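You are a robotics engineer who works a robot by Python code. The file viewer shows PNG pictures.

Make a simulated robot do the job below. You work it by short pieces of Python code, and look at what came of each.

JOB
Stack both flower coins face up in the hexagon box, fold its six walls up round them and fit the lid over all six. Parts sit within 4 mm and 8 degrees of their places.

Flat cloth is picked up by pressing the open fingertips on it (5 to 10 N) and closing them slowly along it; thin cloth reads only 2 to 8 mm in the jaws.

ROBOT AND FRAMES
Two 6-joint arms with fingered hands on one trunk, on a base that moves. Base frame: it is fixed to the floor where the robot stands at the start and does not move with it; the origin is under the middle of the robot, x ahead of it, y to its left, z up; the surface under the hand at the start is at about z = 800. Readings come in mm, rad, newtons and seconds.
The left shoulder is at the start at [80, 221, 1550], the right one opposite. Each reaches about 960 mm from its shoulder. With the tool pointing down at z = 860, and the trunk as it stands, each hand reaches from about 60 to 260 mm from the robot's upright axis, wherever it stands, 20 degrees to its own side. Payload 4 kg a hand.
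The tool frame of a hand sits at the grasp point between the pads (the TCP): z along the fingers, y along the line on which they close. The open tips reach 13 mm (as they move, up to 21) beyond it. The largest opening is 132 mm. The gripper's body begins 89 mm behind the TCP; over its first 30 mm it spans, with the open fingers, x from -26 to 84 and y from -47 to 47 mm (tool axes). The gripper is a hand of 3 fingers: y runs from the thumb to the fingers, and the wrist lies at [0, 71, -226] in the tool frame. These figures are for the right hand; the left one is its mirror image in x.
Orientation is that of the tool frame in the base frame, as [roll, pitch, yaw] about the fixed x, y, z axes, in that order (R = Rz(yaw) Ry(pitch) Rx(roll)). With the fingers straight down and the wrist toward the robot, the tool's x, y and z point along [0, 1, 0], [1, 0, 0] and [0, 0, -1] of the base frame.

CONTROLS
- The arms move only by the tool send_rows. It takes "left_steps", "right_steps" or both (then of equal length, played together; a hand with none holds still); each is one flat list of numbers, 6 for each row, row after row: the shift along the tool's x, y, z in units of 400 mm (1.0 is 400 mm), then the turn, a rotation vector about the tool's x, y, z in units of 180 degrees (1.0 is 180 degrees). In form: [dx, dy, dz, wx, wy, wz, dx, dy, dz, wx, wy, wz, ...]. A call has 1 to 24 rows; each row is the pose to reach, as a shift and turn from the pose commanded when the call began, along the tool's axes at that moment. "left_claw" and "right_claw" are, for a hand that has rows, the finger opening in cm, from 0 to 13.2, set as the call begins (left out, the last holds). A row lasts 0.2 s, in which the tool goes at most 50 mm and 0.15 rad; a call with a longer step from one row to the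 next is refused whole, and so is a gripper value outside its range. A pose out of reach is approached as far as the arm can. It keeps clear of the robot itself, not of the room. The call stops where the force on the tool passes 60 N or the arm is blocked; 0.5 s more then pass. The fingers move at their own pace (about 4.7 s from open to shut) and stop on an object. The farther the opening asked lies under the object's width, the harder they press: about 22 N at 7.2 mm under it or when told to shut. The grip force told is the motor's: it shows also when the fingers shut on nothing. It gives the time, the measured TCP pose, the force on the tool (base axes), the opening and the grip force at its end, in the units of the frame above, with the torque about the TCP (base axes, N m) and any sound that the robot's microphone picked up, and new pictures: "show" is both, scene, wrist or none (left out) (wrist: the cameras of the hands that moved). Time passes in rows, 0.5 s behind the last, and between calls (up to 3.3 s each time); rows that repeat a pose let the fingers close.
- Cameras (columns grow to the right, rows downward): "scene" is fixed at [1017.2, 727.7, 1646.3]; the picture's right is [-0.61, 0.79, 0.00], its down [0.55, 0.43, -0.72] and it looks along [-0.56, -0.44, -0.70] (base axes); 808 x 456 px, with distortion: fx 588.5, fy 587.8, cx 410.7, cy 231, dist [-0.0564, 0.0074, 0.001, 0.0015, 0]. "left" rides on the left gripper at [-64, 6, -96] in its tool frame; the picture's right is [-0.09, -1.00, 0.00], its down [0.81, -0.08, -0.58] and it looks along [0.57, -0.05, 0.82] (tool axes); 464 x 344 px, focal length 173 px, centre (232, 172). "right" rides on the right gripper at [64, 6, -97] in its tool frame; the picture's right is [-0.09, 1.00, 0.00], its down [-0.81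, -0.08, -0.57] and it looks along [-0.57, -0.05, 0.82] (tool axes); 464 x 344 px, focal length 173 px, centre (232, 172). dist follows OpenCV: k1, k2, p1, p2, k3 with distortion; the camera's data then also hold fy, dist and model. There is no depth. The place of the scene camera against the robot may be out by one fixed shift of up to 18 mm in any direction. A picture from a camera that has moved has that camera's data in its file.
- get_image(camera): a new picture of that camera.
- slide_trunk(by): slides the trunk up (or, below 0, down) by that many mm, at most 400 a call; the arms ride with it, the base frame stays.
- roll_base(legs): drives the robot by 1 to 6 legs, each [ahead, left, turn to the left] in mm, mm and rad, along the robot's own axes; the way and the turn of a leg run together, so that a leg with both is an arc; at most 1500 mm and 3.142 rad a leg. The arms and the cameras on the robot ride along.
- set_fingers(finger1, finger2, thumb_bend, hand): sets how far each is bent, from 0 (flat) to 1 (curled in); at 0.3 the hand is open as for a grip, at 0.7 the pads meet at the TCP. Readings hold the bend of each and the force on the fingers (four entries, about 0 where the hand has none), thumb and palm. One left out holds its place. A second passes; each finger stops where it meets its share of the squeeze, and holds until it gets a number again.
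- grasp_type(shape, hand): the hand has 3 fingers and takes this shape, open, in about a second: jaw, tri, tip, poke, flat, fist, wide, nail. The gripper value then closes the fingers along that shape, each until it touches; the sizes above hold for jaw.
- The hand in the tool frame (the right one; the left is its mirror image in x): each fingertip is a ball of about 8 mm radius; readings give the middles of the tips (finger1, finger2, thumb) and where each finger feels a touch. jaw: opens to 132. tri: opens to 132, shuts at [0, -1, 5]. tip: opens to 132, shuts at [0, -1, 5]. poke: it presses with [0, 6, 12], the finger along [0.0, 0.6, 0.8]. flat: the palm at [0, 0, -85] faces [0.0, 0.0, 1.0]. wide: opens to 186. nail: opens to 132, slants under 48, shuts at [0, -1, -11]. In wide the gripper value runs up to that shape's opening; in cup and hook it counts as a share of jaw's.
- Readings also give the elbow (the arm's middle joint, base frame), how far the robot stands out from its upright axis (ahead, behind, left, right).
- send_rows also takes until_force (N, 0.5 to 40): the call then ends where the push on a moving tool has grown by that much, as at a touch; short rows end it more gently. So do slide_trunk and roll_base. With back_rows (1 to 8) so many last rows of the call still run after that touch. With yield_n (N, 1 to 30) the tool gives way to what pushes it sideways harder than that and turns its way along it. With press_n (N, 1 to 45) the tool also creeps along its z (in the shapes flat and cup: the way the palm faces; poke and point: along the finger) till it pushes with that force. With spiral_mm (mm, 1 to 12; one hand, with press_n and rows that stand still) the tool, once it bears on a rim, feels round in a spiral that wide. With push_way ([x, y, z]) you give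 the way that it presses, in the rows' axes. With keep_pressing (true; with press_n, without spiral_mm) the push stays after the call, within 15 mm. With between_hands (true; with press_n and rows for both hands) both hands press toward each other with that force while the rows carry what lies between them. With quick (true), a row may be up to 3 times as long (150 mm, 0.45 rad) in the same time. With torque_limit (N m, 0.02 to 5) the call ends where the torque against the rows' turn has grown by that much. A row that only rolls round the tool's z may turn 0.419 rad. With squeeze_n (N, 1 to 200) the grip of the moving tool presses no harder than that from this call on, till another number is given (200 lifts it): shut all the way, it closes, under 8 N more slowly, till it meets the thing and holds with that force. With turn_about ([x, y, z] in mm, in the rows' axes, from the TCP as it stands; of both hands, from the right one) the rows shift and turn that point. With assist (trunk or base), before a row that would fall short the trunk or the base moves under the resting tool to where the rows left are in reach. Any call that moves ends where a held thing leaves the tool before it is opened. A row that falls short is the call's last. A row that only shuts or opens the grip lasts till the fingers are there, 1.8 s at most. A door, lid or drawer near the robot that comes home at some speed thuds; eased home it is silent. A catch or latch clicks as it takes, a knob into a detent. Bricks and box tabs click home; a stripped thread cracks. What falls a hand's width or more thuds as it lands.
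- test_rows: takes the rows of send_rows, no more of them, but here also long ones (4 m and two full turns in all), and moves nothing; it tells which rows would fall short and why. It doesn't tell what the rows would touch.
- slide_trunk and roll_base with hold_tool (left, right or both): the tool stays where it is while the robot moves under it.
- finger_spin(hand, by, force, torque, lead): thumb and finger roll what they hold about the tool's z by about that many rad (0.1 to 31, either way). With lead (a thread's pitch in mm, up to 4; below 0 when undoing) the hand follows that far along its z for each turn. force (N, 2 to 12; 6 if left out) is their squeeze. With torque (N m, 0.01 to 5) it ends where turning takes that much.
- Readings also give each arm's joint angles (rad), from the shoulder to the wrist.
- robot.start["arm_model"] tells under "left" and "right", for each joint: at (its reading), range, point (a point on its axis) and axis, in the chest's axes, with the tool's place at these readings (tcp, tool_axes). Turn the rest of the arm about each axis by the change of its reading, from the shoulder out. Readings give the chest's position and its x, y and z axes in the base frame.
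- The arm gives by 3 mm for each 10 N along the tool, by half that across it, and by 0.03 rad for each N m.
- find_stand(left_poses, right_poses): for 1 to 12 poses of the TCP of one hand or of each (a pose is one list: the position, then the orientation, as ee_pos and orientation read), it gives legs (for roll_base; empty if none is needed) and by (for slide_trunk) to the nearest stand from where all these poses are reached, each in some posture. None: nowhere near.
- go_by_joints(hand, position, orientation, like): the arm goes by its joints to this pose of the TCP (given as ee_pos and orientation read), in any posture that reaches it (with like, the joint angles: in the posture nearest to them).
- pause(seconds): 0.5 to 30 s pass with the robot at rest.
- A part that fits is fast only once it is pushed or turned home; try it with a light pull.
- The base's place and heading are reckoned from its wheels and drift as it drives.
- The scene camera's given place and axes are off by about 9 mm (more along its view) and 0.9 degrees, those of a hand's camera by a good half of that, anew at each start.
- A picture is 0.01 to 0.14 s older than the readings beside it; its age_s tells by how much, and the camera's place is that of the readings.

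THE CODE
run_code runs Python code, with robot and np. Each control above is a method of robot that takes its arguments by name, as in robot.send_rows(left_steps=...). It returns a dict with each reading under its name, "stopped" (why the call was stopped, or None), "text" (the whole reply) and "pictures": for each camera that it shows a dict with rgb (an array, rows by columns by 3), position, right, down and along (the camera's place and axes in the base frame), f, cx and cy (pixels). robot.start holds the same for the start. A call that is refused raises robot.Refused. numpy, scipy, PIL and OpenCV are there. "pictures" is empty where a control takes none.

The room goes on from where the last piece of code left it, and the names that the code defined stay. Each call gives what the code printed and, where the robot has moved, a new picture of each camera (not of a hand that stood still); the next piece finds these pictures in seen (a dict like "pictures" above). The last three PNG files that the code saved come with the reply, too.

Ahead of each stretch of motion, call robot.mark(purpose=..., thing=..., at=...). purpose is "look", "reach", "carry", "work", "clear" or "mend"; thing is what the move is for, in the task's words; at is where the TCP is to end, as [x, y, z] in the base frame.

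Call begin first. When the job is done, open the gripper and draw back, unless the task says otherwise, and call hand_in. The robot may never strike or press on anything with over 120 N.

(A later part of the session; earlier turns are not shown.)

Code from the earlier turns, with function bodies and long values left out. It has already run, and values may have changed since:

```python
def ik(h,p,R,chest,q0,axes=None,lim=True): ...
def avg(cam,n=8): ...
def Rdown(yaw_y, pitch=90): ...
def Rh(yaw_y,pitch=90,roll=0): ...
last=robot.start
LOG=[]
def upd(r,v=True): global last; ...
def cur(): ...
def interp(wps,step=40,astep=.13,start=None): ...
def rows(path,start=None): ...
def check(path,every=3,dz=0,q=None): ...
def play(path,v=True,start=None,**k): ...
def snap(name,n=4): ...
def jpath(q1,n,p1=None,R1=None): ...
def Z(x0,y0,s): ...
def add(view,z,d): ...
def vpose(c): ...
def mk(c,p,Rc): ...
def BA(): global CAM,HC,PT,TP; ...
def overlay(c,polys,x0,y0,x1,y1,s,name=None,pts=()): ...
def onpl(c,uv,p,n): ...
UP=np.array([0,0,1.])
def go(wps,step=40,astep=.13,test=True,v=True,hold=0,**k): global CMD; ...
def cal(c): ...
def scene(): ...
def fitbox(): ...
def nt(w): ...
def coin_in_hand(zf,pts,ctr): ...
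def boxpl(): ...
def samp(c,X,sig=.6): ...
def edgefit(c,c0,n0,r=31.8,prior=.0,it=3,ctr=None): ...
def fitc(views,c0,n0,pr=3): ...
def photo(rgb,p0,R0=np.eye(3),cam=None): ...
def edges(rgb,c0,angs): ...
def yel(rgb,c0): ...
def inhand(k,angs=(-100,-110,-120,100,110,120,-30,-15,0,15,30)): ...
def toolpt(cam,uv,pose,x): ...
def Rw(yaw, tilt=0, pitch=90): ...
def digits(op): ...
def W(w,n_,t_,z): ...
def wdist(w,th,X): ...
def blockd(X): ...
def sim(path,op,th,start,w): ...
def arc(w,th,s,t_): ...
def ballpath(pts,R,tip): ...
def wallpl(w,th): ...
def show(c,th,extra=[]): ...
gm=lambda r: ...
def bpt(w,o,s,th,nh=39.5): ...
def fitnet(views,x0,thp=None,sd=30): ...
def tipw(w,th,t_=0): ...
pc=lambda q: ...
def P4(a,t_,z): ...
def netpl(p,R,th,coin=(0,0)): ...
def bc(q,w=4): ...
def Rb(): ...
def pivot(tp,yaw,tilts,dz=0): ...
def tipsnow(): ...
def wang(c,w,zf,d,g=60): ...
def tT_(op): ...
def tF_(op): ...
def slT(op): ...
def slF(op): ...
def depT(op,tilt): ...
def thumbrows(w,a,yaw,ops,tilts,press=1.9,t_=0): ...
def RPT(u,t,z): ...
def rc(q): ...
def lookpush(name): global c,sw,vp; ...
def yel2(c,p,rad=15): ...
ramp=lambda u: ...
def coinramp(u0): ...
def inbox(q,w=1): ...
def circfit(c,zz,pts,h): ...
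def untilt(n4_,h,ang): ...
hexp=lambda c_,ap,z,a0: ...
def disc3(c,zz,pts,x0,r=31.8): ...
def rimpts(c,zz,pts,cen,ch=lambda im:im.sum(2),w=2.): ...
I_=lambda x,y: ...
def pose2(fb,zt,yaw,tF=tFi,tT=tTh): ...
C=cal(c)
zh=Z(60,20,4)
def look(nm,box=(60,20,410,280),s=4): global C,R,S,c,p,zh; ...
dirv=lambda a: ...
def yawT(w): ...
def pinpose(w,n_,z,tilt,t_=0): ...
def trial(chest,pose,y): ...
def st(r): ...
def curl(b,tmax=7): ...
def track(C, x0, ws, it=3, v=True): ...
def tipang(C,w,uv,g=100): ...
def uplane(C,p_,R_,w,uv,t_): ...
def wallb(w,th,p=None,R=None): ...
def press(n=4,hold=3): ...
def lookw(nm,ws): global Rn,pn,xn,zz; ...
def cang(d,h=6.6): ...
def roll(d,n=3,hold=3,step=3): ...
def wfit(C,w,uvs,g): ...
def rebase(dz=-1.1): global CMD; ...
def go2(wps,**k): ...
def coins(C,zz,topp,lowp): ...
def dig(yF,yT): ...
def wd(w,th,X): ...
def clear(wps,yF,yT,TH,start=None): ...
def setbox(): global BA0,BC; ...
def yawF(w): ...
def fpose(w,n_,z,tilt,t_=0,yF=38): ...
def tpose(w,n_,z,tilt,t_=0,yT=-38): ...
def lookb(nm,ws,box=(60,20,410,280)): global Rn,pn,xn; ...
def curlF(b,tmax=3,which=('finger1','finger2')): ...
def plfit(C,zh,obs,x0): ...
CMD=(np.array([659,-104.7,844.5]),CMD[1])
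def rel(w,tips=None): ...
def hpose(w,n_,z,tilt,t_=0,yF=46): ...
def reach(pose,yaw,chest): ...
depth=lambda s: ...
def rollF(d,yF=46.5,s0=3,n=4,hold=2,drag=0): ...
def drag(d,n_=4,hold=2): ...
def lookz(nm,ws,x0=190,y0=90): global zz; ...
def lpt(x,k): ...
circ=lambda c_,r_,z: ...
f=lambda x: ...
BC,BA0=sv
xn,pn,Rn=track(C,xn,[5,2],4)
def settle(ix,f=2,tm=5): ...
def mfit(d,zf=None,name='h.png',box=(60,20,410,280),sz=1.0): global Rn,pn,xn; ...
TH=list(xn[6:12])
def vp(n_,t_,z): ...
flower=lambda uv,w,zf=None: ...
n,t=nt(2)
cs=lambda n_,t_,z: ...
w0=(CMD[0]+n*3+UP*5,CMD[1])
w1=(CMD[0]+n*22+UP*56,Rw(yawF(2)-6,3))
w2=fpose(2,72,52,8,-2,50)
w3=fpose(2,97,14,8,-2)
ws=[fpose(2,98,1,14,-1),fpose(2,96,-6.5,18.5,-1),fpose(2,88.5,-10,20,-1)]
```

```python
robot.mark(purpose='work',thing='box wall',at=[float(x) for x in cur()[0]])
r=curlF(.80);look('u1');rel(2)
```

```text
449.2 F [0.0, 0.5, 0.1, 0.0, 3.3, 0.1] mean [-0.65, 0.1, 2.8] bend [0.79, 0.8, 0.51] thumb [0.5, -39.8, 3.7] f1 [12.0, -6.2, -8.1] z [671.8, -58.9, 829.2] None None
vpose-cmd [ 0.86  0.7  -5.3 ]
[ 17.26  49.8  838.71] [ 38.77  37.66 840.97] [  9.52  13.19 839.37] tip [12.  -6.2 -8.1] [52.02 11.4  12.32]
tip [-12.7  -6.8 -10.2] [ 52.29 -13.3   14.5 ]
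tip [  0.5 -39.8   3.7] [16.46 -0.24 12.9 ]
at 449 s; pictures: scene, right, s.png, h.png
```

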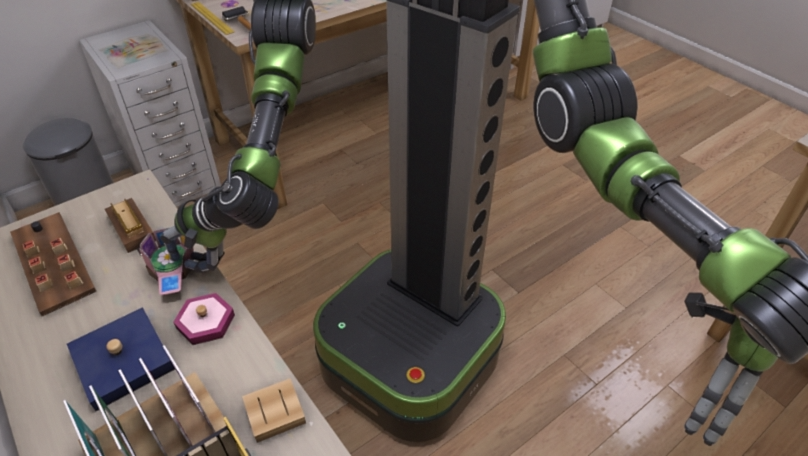

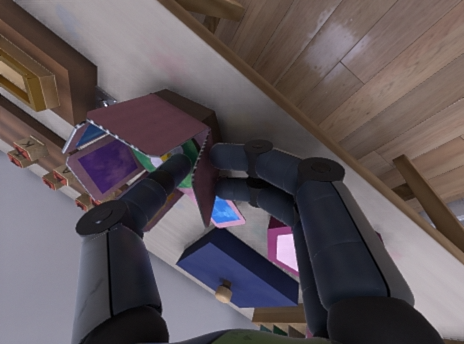

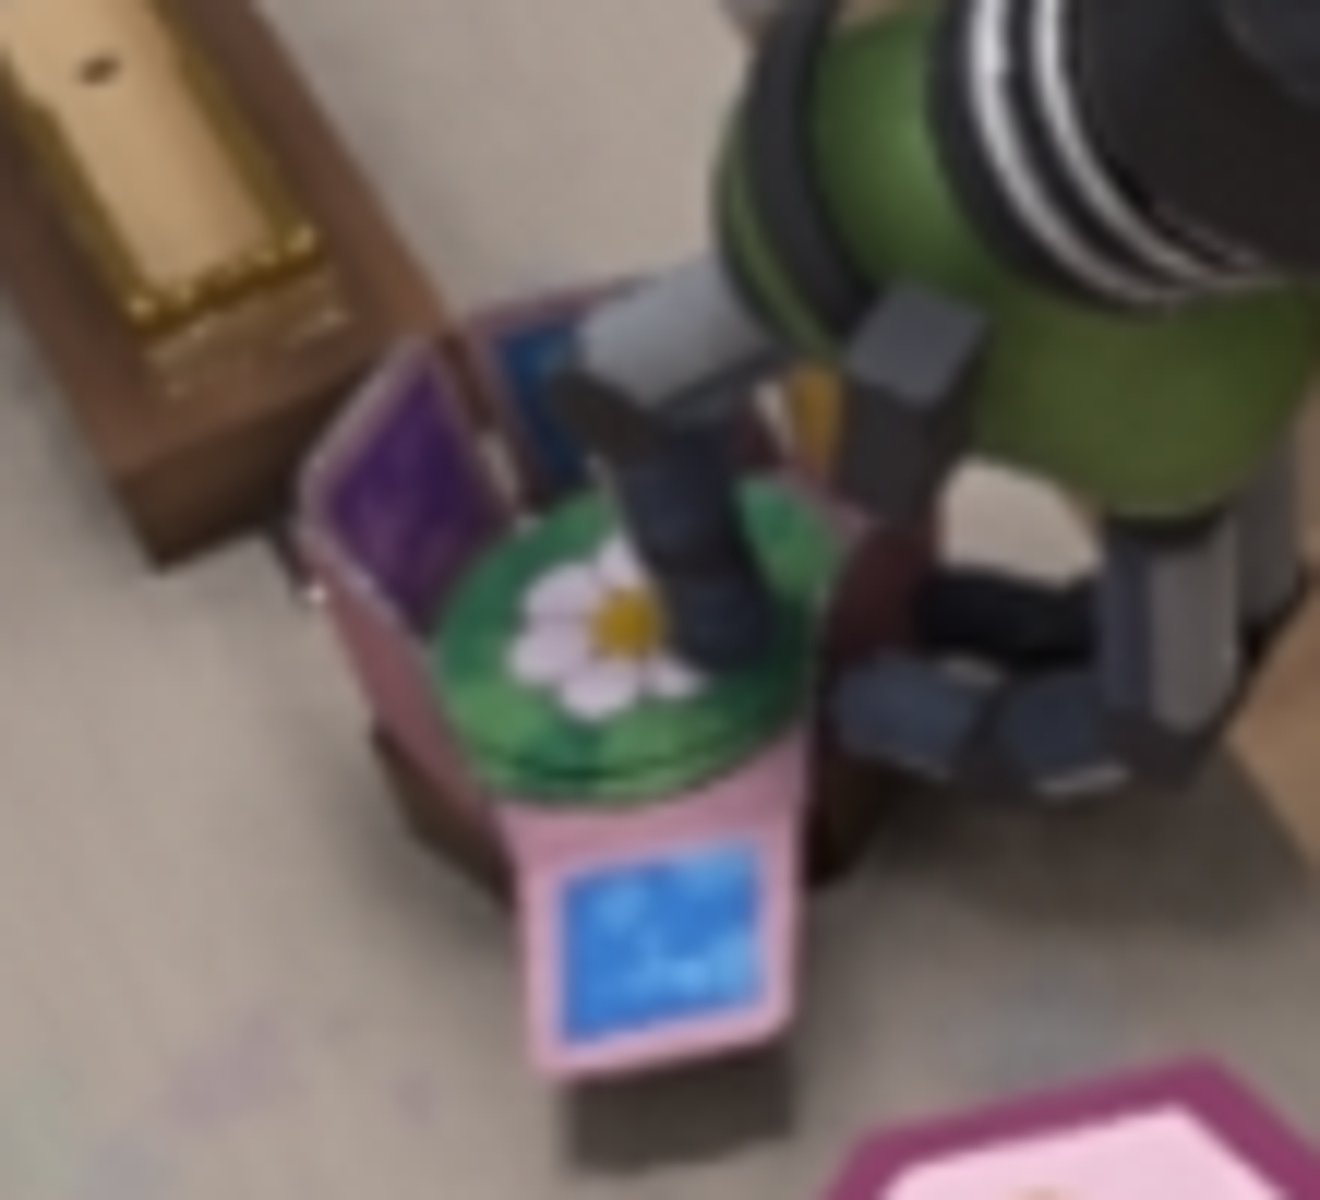

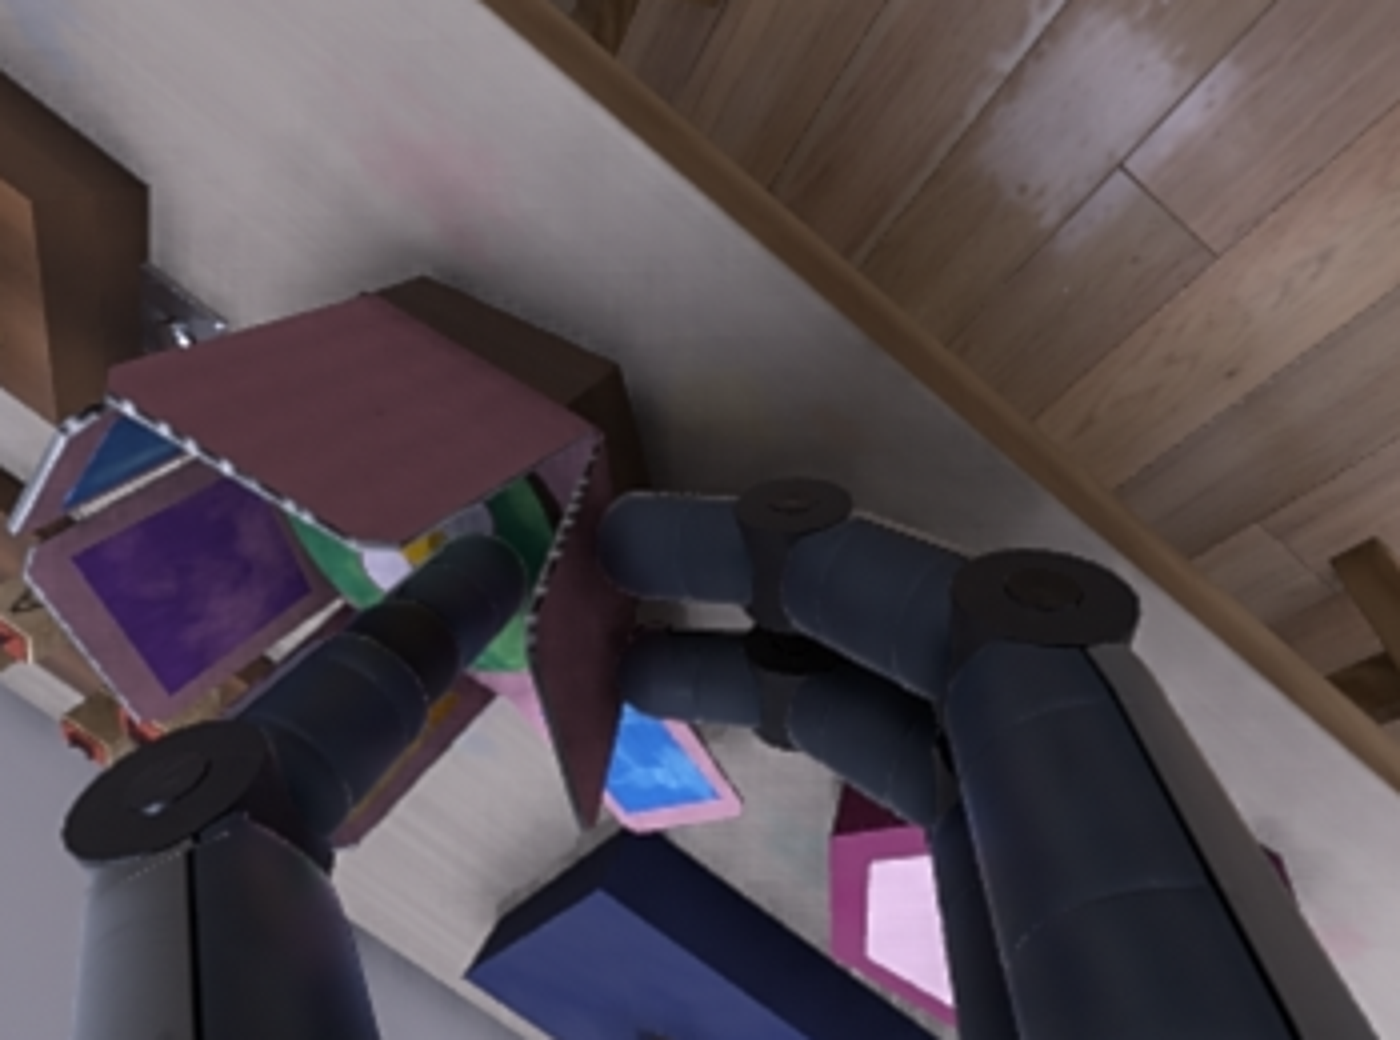

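```python
r=curlF(.87);st(upd(robot.pause(seconds=3),False));look('u2');rel(2)
```

```text
450.7 F [0.3, 0.0, 0.1, 0.0, 2.6, 0.0] mean [-0.58, 0.2, 2.57] bend [0.87, 0.87, 0.51] thumb [0.5, -39.8, 3.7] f1 [12.3, -16.6, -20.4] z [671.9, -58.9, 829.2] None None
453.7 F [0.3, 0.0, 0.0, 0.0, 2.7, 0.0] mean [-0.31, 0.3, 2.75] bend [0.87, 0.87, 0.51] thumb [0.5, -39.8, 3.7] f1 [12.3, -16.6, -20.4] z [672.0, -58.9, 829.2] None None
vpose-cmd [ 0.95  0.68 -5.36]
[ 14.25  45.11 853.79] [ 36.04  34.26 853.21] [  9.5   13.11 839.22] tip [ 12.3 -16.6 -20.4] [46.44 11.62 27.39]
tip [-12.  -15.  -20.3] [ 47.97 -12.68  26.74]
tip [  0.5 -39.8   3.7] [16.39 -0.26 12.75]
at 454 s; pictures: scene, s.png, h.png
```

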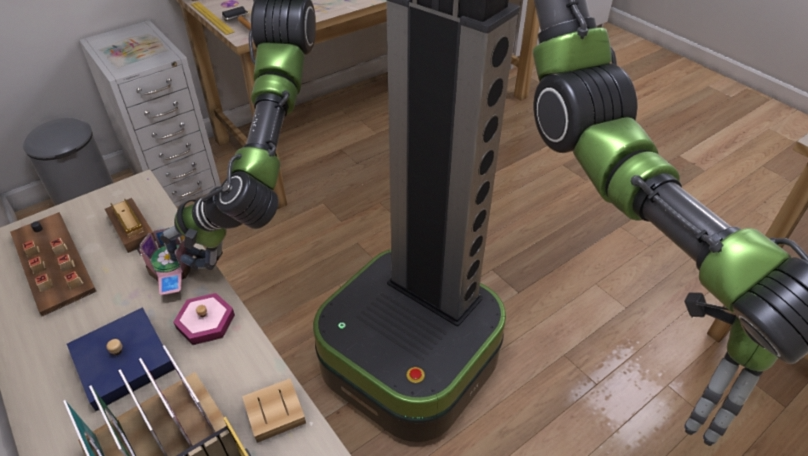

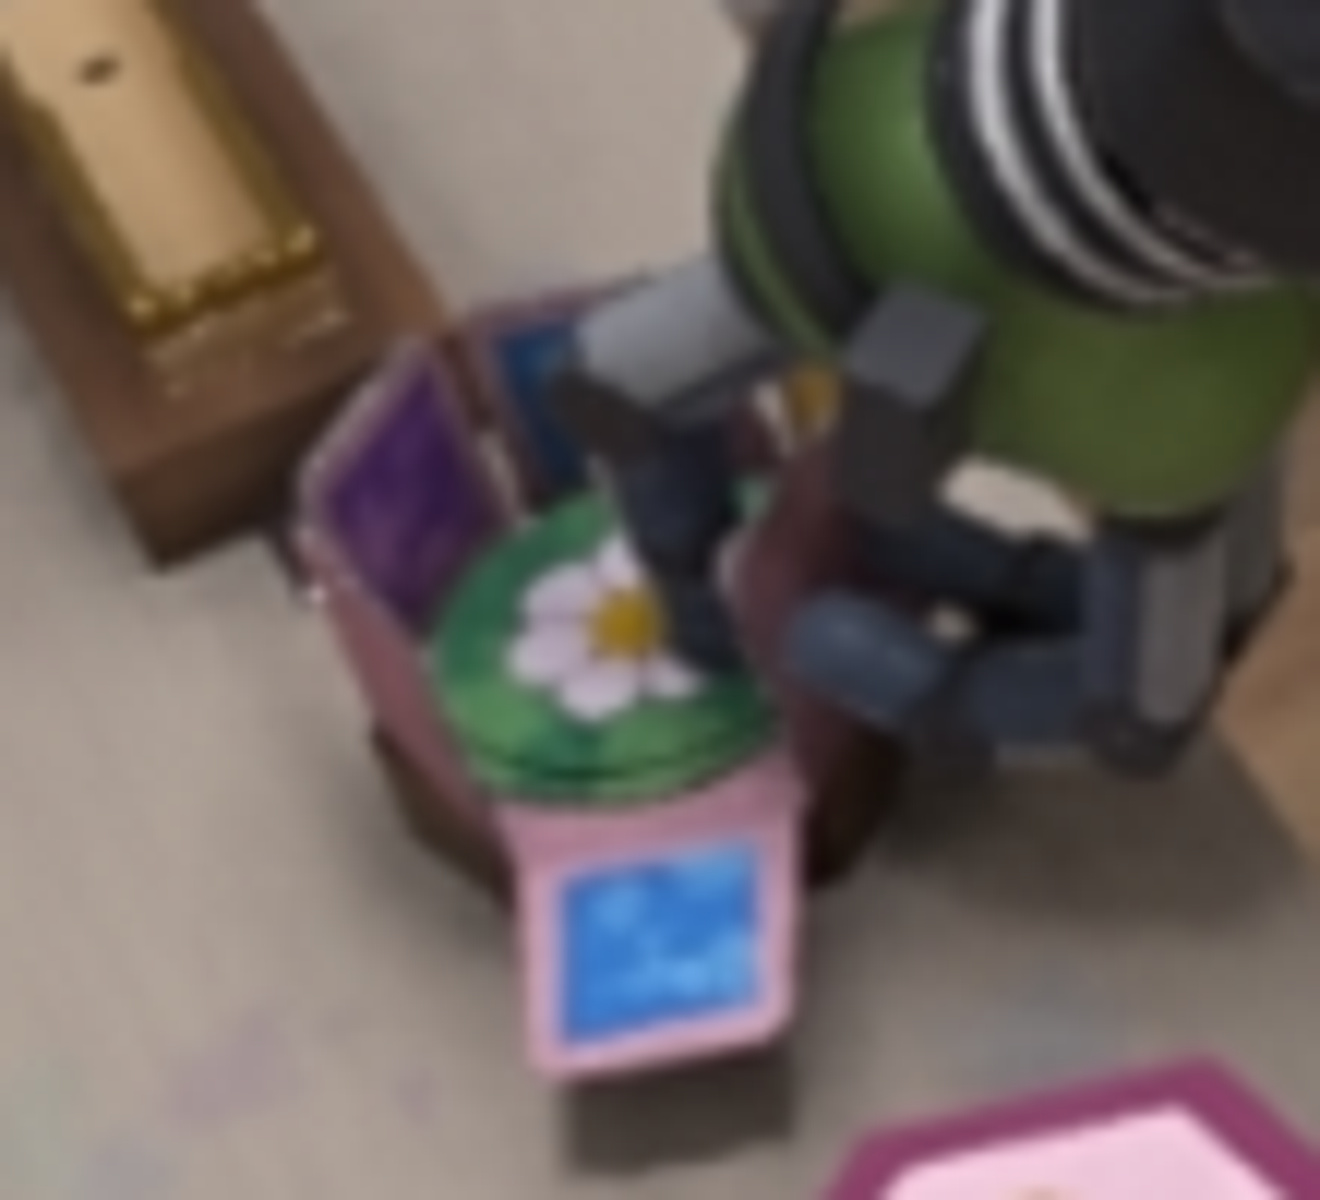

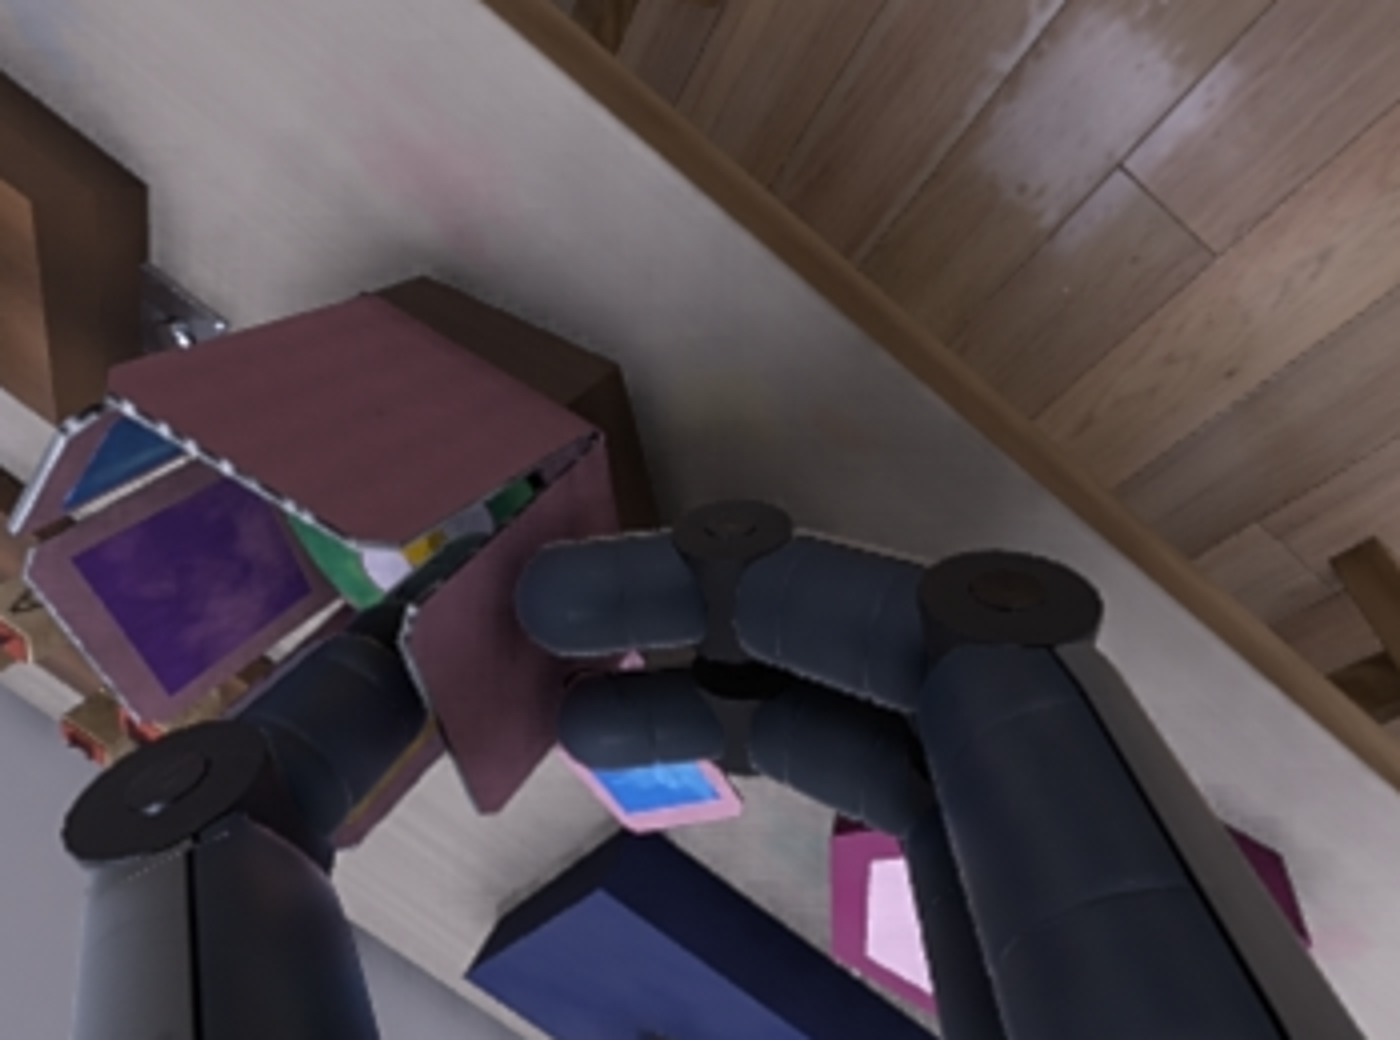

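```python
r=curlF(.47);look('u3');rel(2)
```

```text
455.1 F [0.0, 0.1, 0.0, 0.1, 2.7, 0.1] mean [-0.14, 0.09, 2.7] bend [0.57, 0.57, 0.51] thumb [0.5, -39.8, 3.7] f1 [12.3, 29.6, 5.1] z [672.0, -58.9, 829.2] None None
455.6 F [0.9, 0.9, 0.1, 0.0, 1.5, 0.1] mean [-0.12, -0.62, 3.14] bend [0.48, 0.48, 0.52] thumb [0.5, -39.8, 3.7] f1 [11.6, 44.3, 5.0] z [672.2, -59.1, 829.5] None None
vpose-cmd [ 1.12  0.04 -4.64]
[ 38.66  86.13 809.68] [ 58.89  73.77 808.59] [  9.1   12.58 839.91] tip [11.6 44.3  5. ] [ 94.23  11.16 -16.67]
tip [-12.1  44.1   6.3] [ 93.66 -12.54 -17.82]
tip [  0.5 -39.8   3.7] [15.72 -0.18 13.43]
at 456 s; pictures: scene, right, s.png, h.png
```

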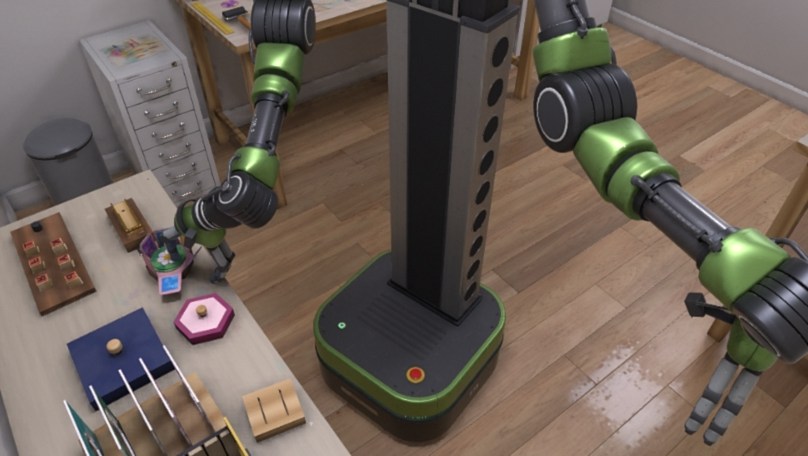

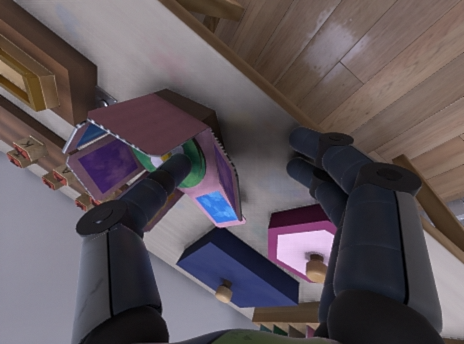

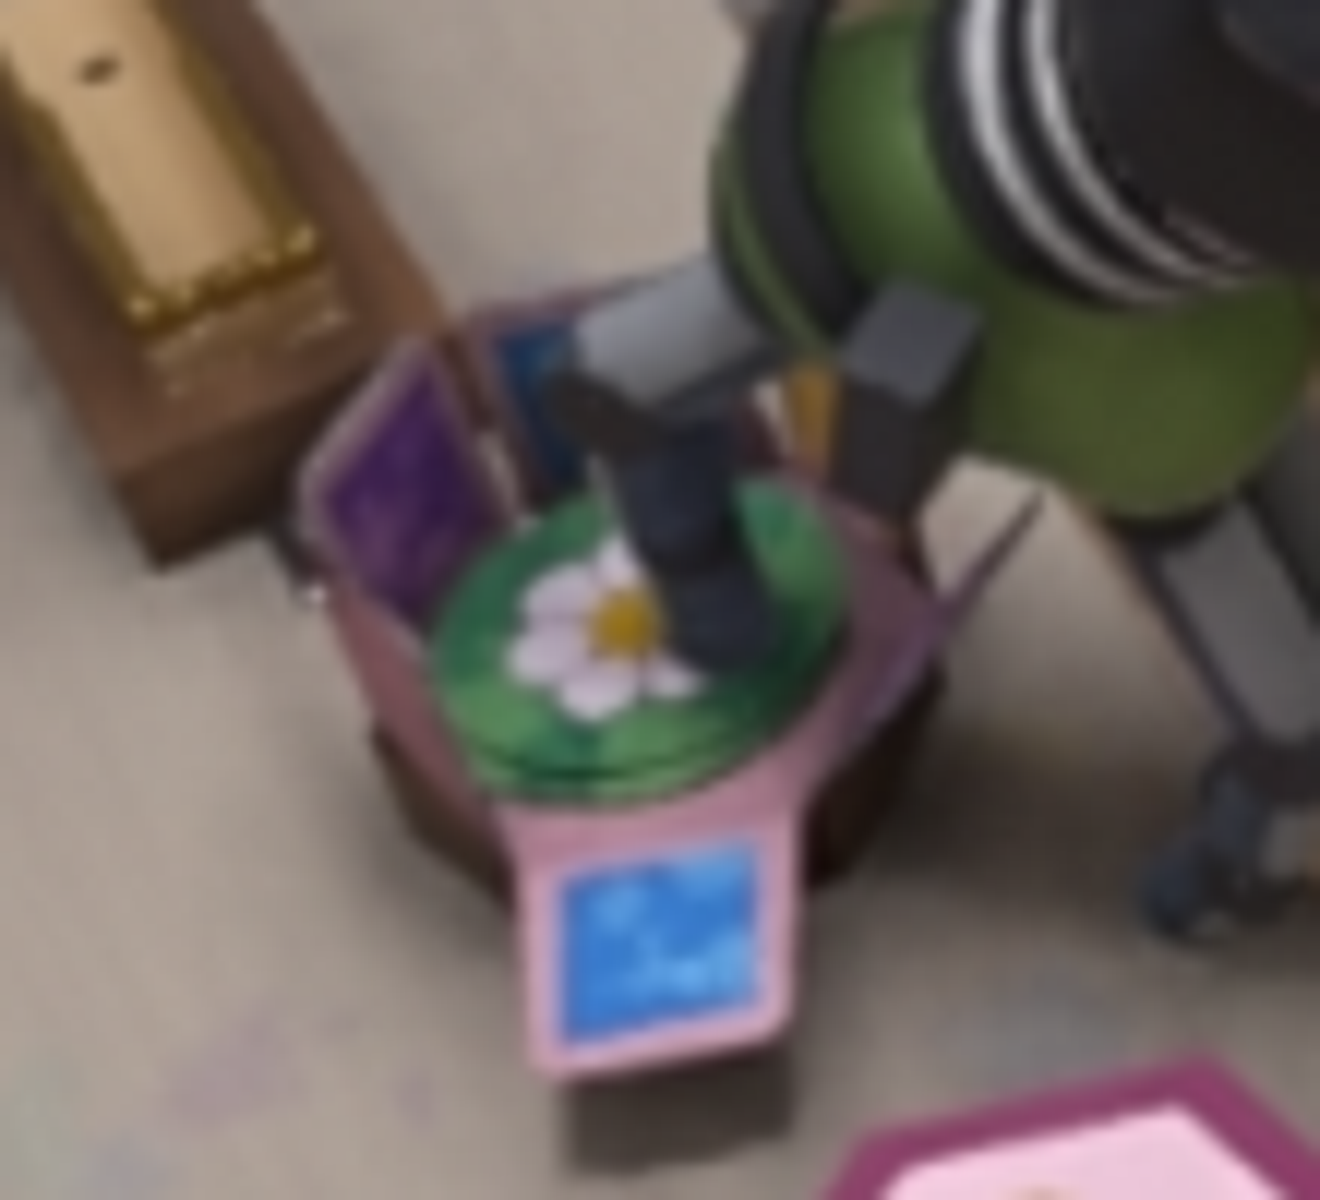

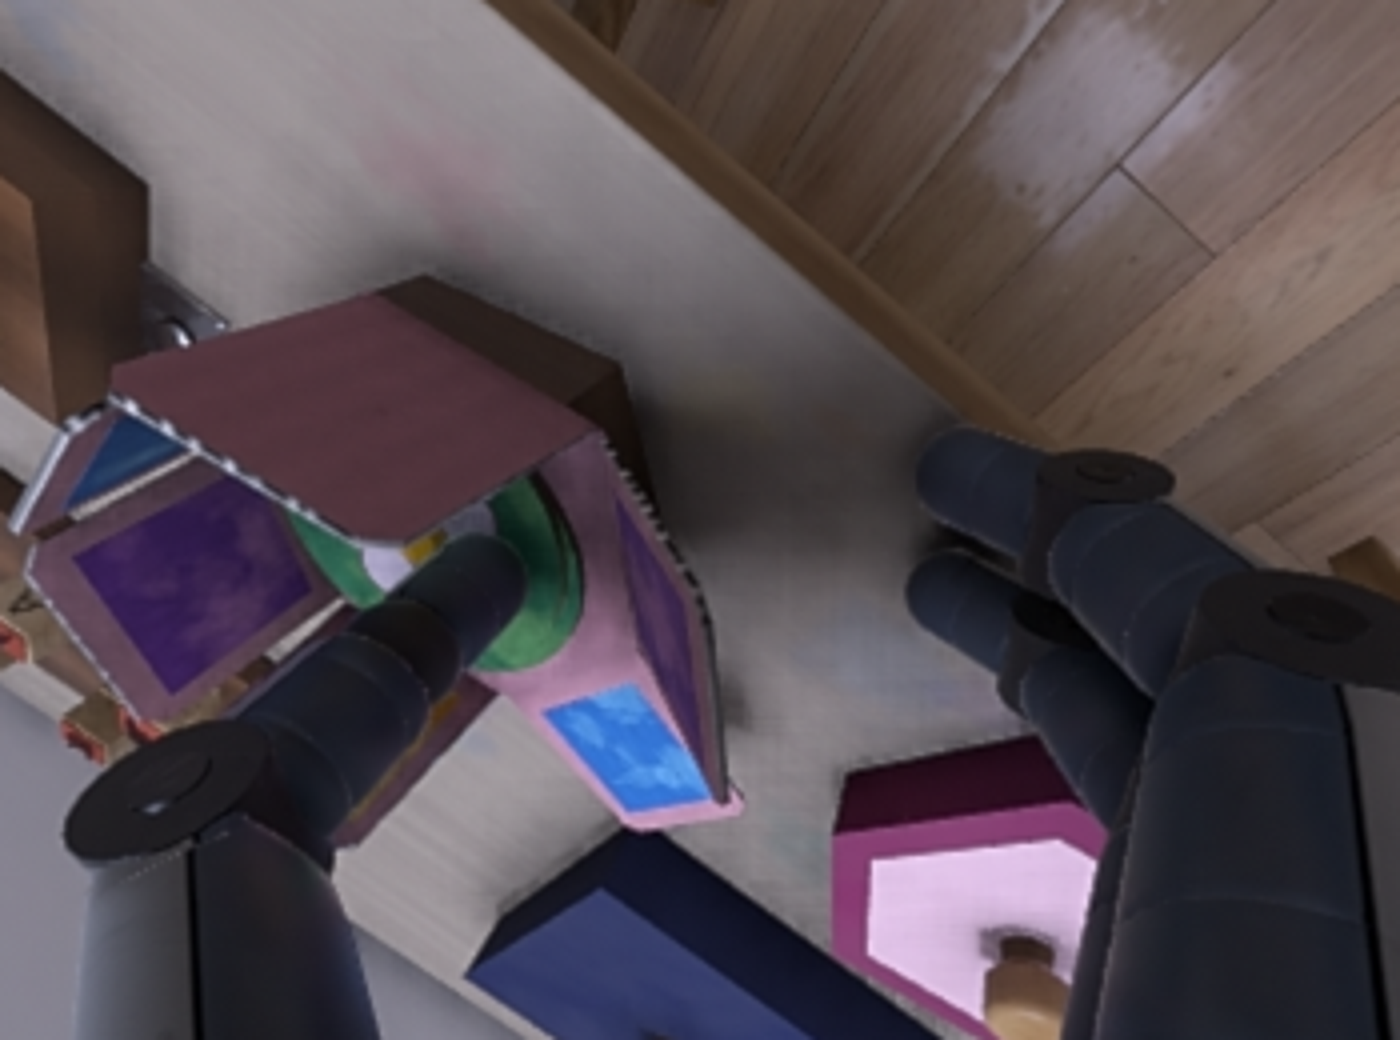

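```python
print(tipang(C,2,zh(720,700),50));TH[2]=tipang(C,2,zh(720,700),50)
rebase(-1)
for n_,tl in [(-9,0),(-10,0),(-11,0),(-10,-2),(-11,2)]:
    print(n_,tl);clear([(CMD[0]+UP*7,CMD[1]),tpose(2,n_,20,tl,-3,-39.8),tpose(2,n_,13,tl,-3,-39.8)],45,-39.8,TH)
def wang(n,z): return np.degrees(np.arctan2(z,n-37.5)+np.arcsin(9/np.hypot(z,n-37.5)))
for L in LOG:
    if 'right_bend' in L and L['right_bend'][0]>.66 and L['time']>200: print(L['time'],L['right_bend'],L['right_fingertips'],L['right_finger forces'])
```

```text
50.2
-9 0
0 walls [34.8 23.1 17.7 24.2 36.3 44.1] block 99 table 1.6 coin -0.5
1 walls [16.3 26.3  5.1 25.5 19.6  8.4] block 84 table 8.4 coin 4.9
2 walls [14.9 31.2  5.8 32.8 18.4  6. ] block 82 table 30.0 coin -1.1
-10 0
0 walls [34.8 23.1 17.7 24.2 36.3 44.1] block 99 table 1.6 coin -0.5
1 walls [15.8 26.4  4.2 25.5 19.2  7.5] block 83 table 8.4 coin 4.9
2 walls [14.5 30.3  4.9 31.9 18.1  5. ] block 81 table 30.0 coin -1.1
-11 0
0 walls [34.8 23.1 17.7 24.2 36.3 44.1] block 99 table 1.6 coin -0.5
1 walls [15.4 26.4  3.3 25.6 18.9  6.5] block 82 table 8.4 coin 4.9
2 walls [14.1 29.5  3.9 30.9 17.8  4.1] block 81 table 30.0 coin -1.1
-10 -2
0 walls [34.8 23.1 17.7 24.2 36.3 44.1] block 99 table 1.6 coin -0.5
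1 walls [15.2 26.3  2.6 25.5 18.7  6.2] block 83 table 8.4 coin 4.8
2 walls [13.9 31.4  3.2 32.  17.6  3.6] block 81 table 30.8 coin -1.1
-11 2
0 walls [34.8 23.1 17.7 24.2 36.3 44.1] block 99 table 1.6 coin -0.5
1 walls [16.  26.5  4.9 25.6 19.3  7.8] block 82 table 8.5 coin 4.9
2 walls [14.7 28.6  5.5 30.7 18.3  5.5] block 81 table 27.0 coin -1.1
277.2 [0.82, 0.82, 0.53] [[12.0, -10.9, -12.0], [-11.9, -10.6, -11.7], [0.5, -38.3, 4.9]] [0.5, 0.5, 0.0, 0.0, 4.7, 0.1]
280.5 [0.8, 0.8, 0.51] [[12.0, -8.2, -8.2], [-12.2, -7.4, -7.7], [0.0, -41.0, 4.1]] [0.1, 0.1, 0.0, 0.0, 0.0, 0.0]
282.6 [0.8, 0.8, 0.53] [[12.0, -8.2, -8.2], [-12.2, -7.4, -7.7], [0.3, -38.5, 5.1]] [0.2, 0.0, 0.1, 0.0, 3.9, 0.1]
293.7 [0.74, 0.74, 0.43] [[11.6, 0.6, 3.1], [-11.7, -0.6, 1.9], [0.5, -46.5, 5.9]] [0.8, 0.0, 0.1, 0.1, 9.2, 0.0]
304.7 [0.73, 0.72, 0.52] [[12.4, 2.3, 3.1], [-12.0, 4.1, 3.8], [0.6, -39.2, 4.0]] [0.0, 0.6, 0.0, 0.0, 4.9, 0.0]
305.3 [0.7, 0.67, 0.52] [[12.0, 8.8, 5.0], [-12.2, 12.3, 6.1], [0.6, -39.2, 4.0]] [0.6, 0.0, 0.0, 0.0, 5.0, 0.0]
305.8 [0.67, 0.68, 0.52] [[12.4, 12.2, 7.2], [-11.9, 11.0, 5.5], [0.6, -39.2, 4.0]] [0.8, 0.3, 0.0, 0.0, 4.5, 0.0]
306.3 [0.72, 0.69, 0.52] [[11.5, 3.9, 3.2], [-12.1, 10.2, 5.2], [0.6, -39.2, 4.0]] [0.5, 0.1, 0.0, 0.0, 5.2, 0.0]
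307.8 [0.68, 0.7, 0.52] [[11.8, 9.5, 5.8], [-11.2, 9.7, 5.3], [0.6, -39.2, 4.0]] [0.1, 0.6, 0.1, 0.1, 5.2, 0.0]
309.4 [0.67, 0.69, 0.52] [[12.3, 12.4, 7.0], [-11.9, 10.8, 4.6], [0.6, -39.2, 4.0]] [0.0, 0.6, 0.0, 0.1, 5.0, 0.0]
310.6 [0.69, 0.67, 0.52] [[12.4, 9.3, 4.7], [-11.7, 12.9, 5.1], [0.1, -38.8, 5.4]] [0.8, 0.0, 0.0, 0.1, 1.6, 0.0]
312.1 [0.71, 0.72, 0.52] [[11.7, 6.1, 4.5], [-11.7, 5.0, 4.2], [0.1, -39.0, 4.1]] [0.6, 0.0, 0.0, 0.0, 2.5, 0.1]
316.6 [0.71, 0.71, 0.52] [[11.7, 6.1, 4.5], [-11.8, 6.1, 4.1], [0.7, -39.9, 5.5]] [0.1, 0.6, 0.1, 0.0, 2.5, 0.1]
449.2 [0.79, 0.8, 0.51] [[12.0, -6.2, -8.1], [-12.7, -6.8, -10.2], [0.5, -39.8, 3.7]] [0.0, 0.5, 0.1, 0.0, 3.3, 0.1]
450.7 [0.87, 0.87, 0.51] [[12.3, -16.6, -20.4], [-12.0, -15.0, -20.3], [0.5, -39.8, 3.7]] [0.3, 0.0, 0.1, 0.0, 2.6, 0.0]
453.7 [0.87, 0.87, 0.51] [[12.3, -16.6, -20.4], [-12.0, -15.0, -20.3], [0.5, -39.8, 3.7]] [0.3, 0.0, 0.0, 0.0, 2.7, 0.0]
at 456 s; pictures: none, as the robot has not moved
```

```python
wp=[(CMD[0]+UP*7,CMD[1],7),(*tpose(2,-9,20,0,-3,-39.8),9),(*tpose(2,-9,17,0,-3,-39.8),4)]
robot.mark(purpose='reach',thing='box wall',at=[float(x) for x in wp[-1][0]])
r=go2(wp,astep=.09);st(r);lookb('u4',[1,5]);rel(2)
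```

```text
read-cmd [0. 0. 0.] [0. 0. 0.]
stopped in row 3 (right hand): the held thing left the tool; the commanded pose is now the measured one
  read-cmd [0.02 1.01 1.29] [ 0.21 -0.1   0.1 ]
458.4 F [0.0, 0.0, 0.1, 0.1, 0.0, 0.0] mean None bend [0.47, 0.47, 0.52] thumb [0.2, -39.3, 3.7] f1 [12.1, 45.4, 5.9] z [683.3, -78.5, 849.0] None None
vpose-cmd [0.38 1.77 0.45]
[ 31.81  71.3  842.34] [ 53.18  61.32 842.  ] [ -0.09  -8.07 844.37] box [ 695.23 -108.44  826.4 ] rot [-0.04  0.01 14.42] n 36 mad 0.05
tip [12.1 45.4  5.9] [78.1  10.31 15.99]
tip [-11.4  47.4   6.3] [ 80.19 -13.18  15.65]
tip [  0.2 -39.3   3.7] [-6.56 -1.91 17.97]
at 458 s; pictures: scene, right, s.png, h.png
```

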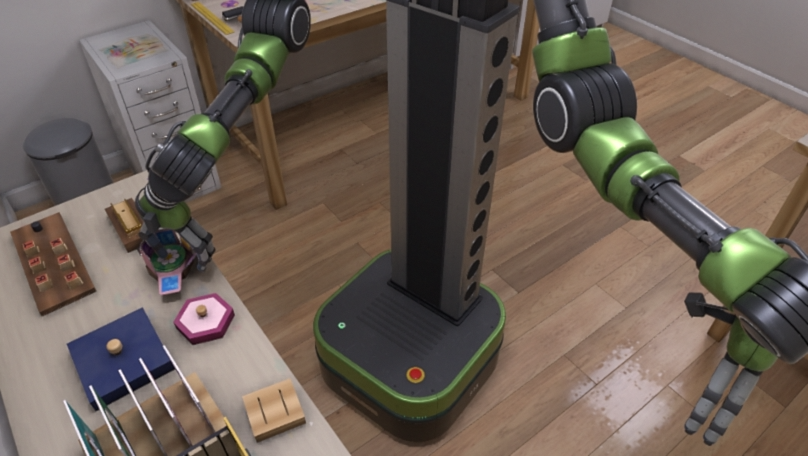

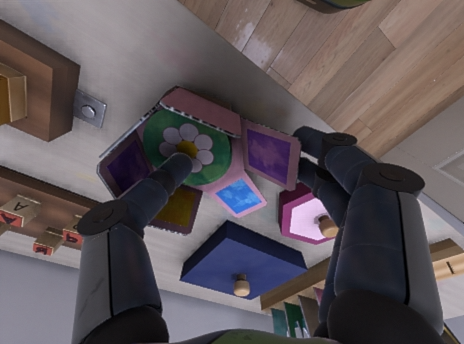

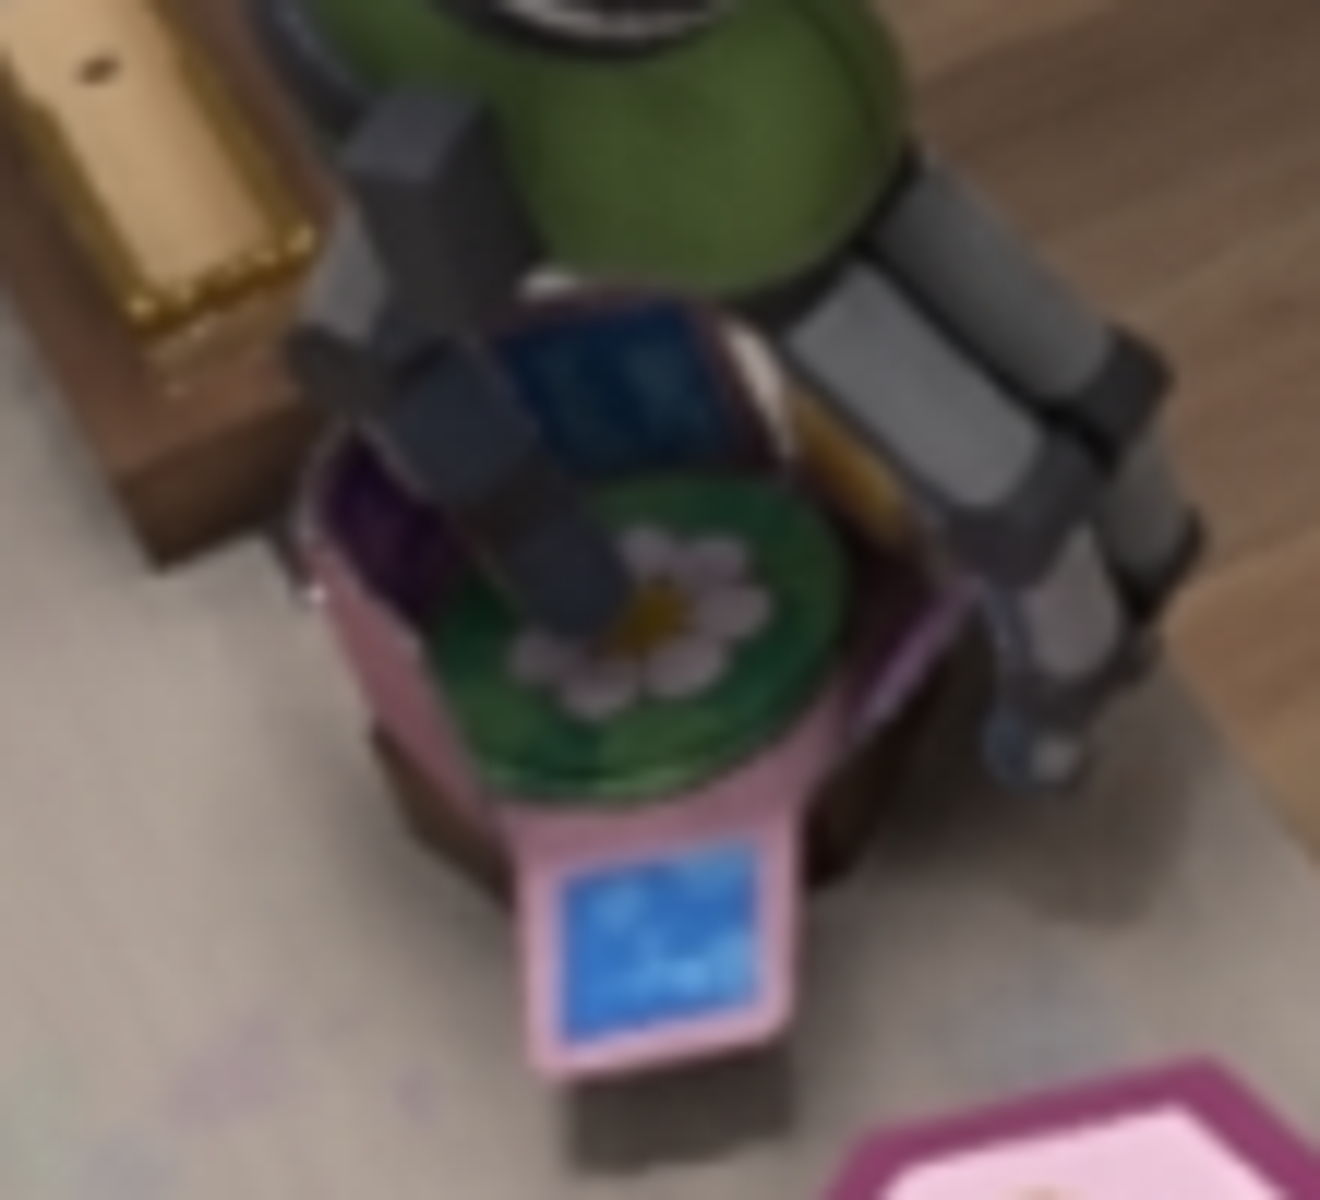

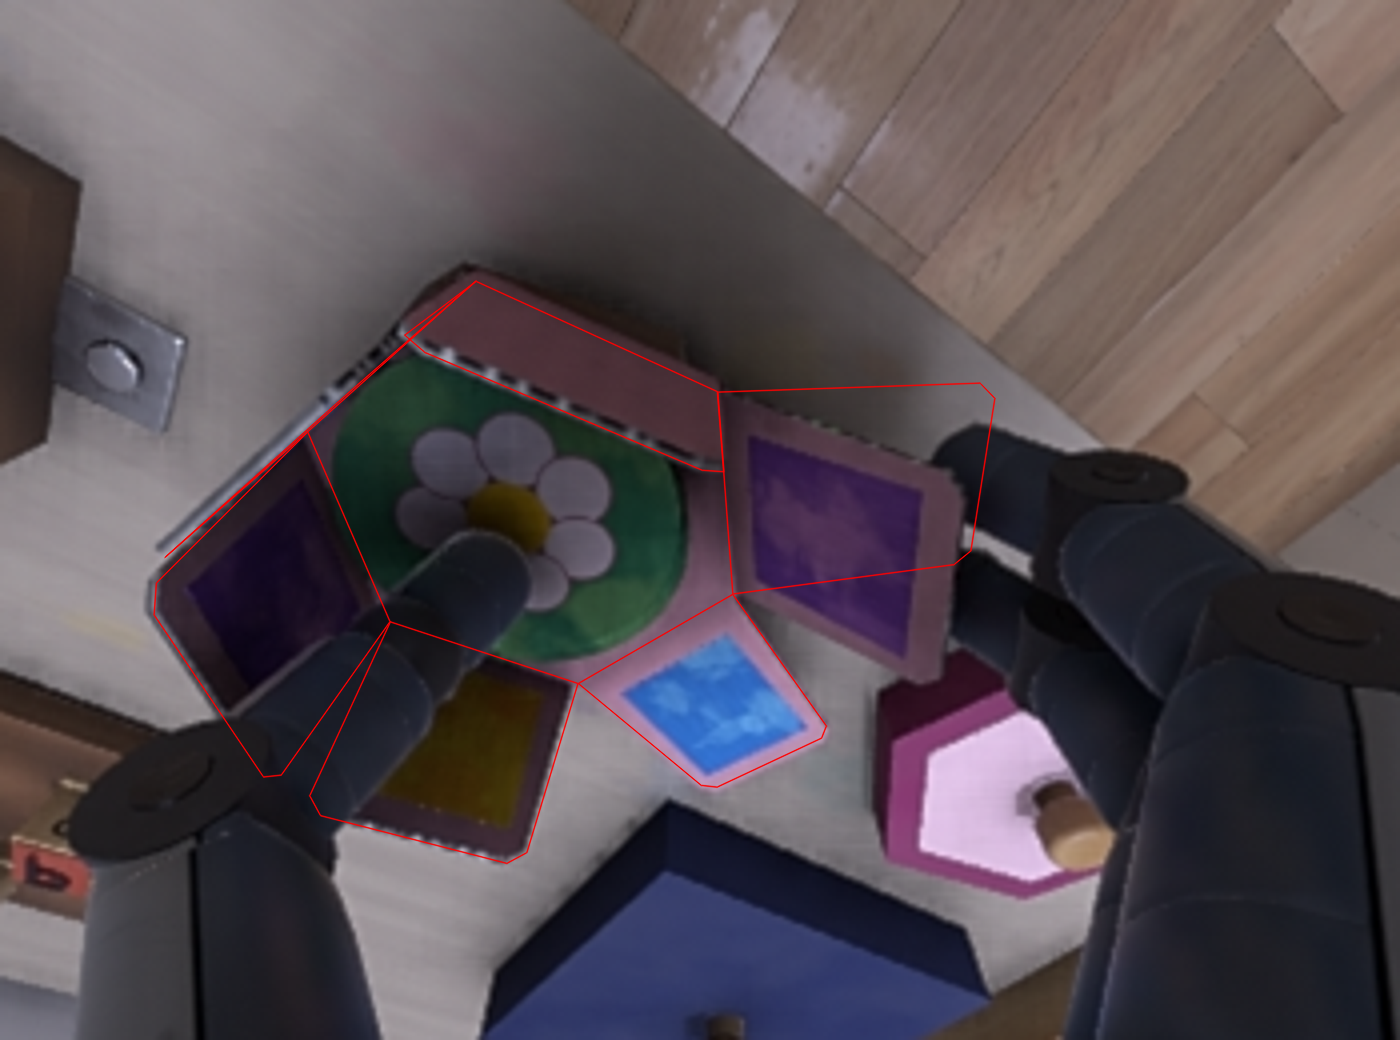

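```python
setbox();n2=nt(2)[0];print(n2,flower(zh(508,513),2))
robot.mark(purpose='work',thing='box wall',at=[float(x) for x in CMD[0]-n2*2.5-UP*5])
go([(CMD[0]-n2*2.5-UP*2.2,None)],v=False);press(4.5,3);settle([4],3);lookb('u5',[1,5]);rel(2)
```

```text
[-0.41  0.91  0.  ] [-32.98  64.68   6.3 ]
  read-cmd [-0.    2.7   0.79] [ 0.25 -0.2   0.1 ]
  read-cmd [ 0.4   0.4  -1.51] [-0.12 -0.37  0.04]
459.9 F [0.0, 0.0, 0.0, 0.0, 4.5, 0.0] mean [0.15, -0.11, 2.54] bend [0.47, 0.47, 0.52] thumb [0.2, -39.3, 3.7] f1 [12.1, 45.4, 5.9] z [684.7, -81.4, 844.0] 4.5 None
vpose-cmd [ 0.34  1.01 -1.34]
[ 28.25  70.16 837.98] [ 49.64  60.21 837.68] [ -3.54  -9.23 840.67] box [ 694.71 -108.77  825.2 ] rot [-0.05  0.01 14.2 ] n 36 mad 0.05
tip [12.1 45.4  5.9] [74.94 10.29 12.84]
tip [-11.4  47.4   6.3] [ 77.1  -13.19  12.55]
tip [  0.2 -39.3   3.7] [-9.67 -2.19 15.46]
at 460 s; pictures: scene, s.png, h.png
```

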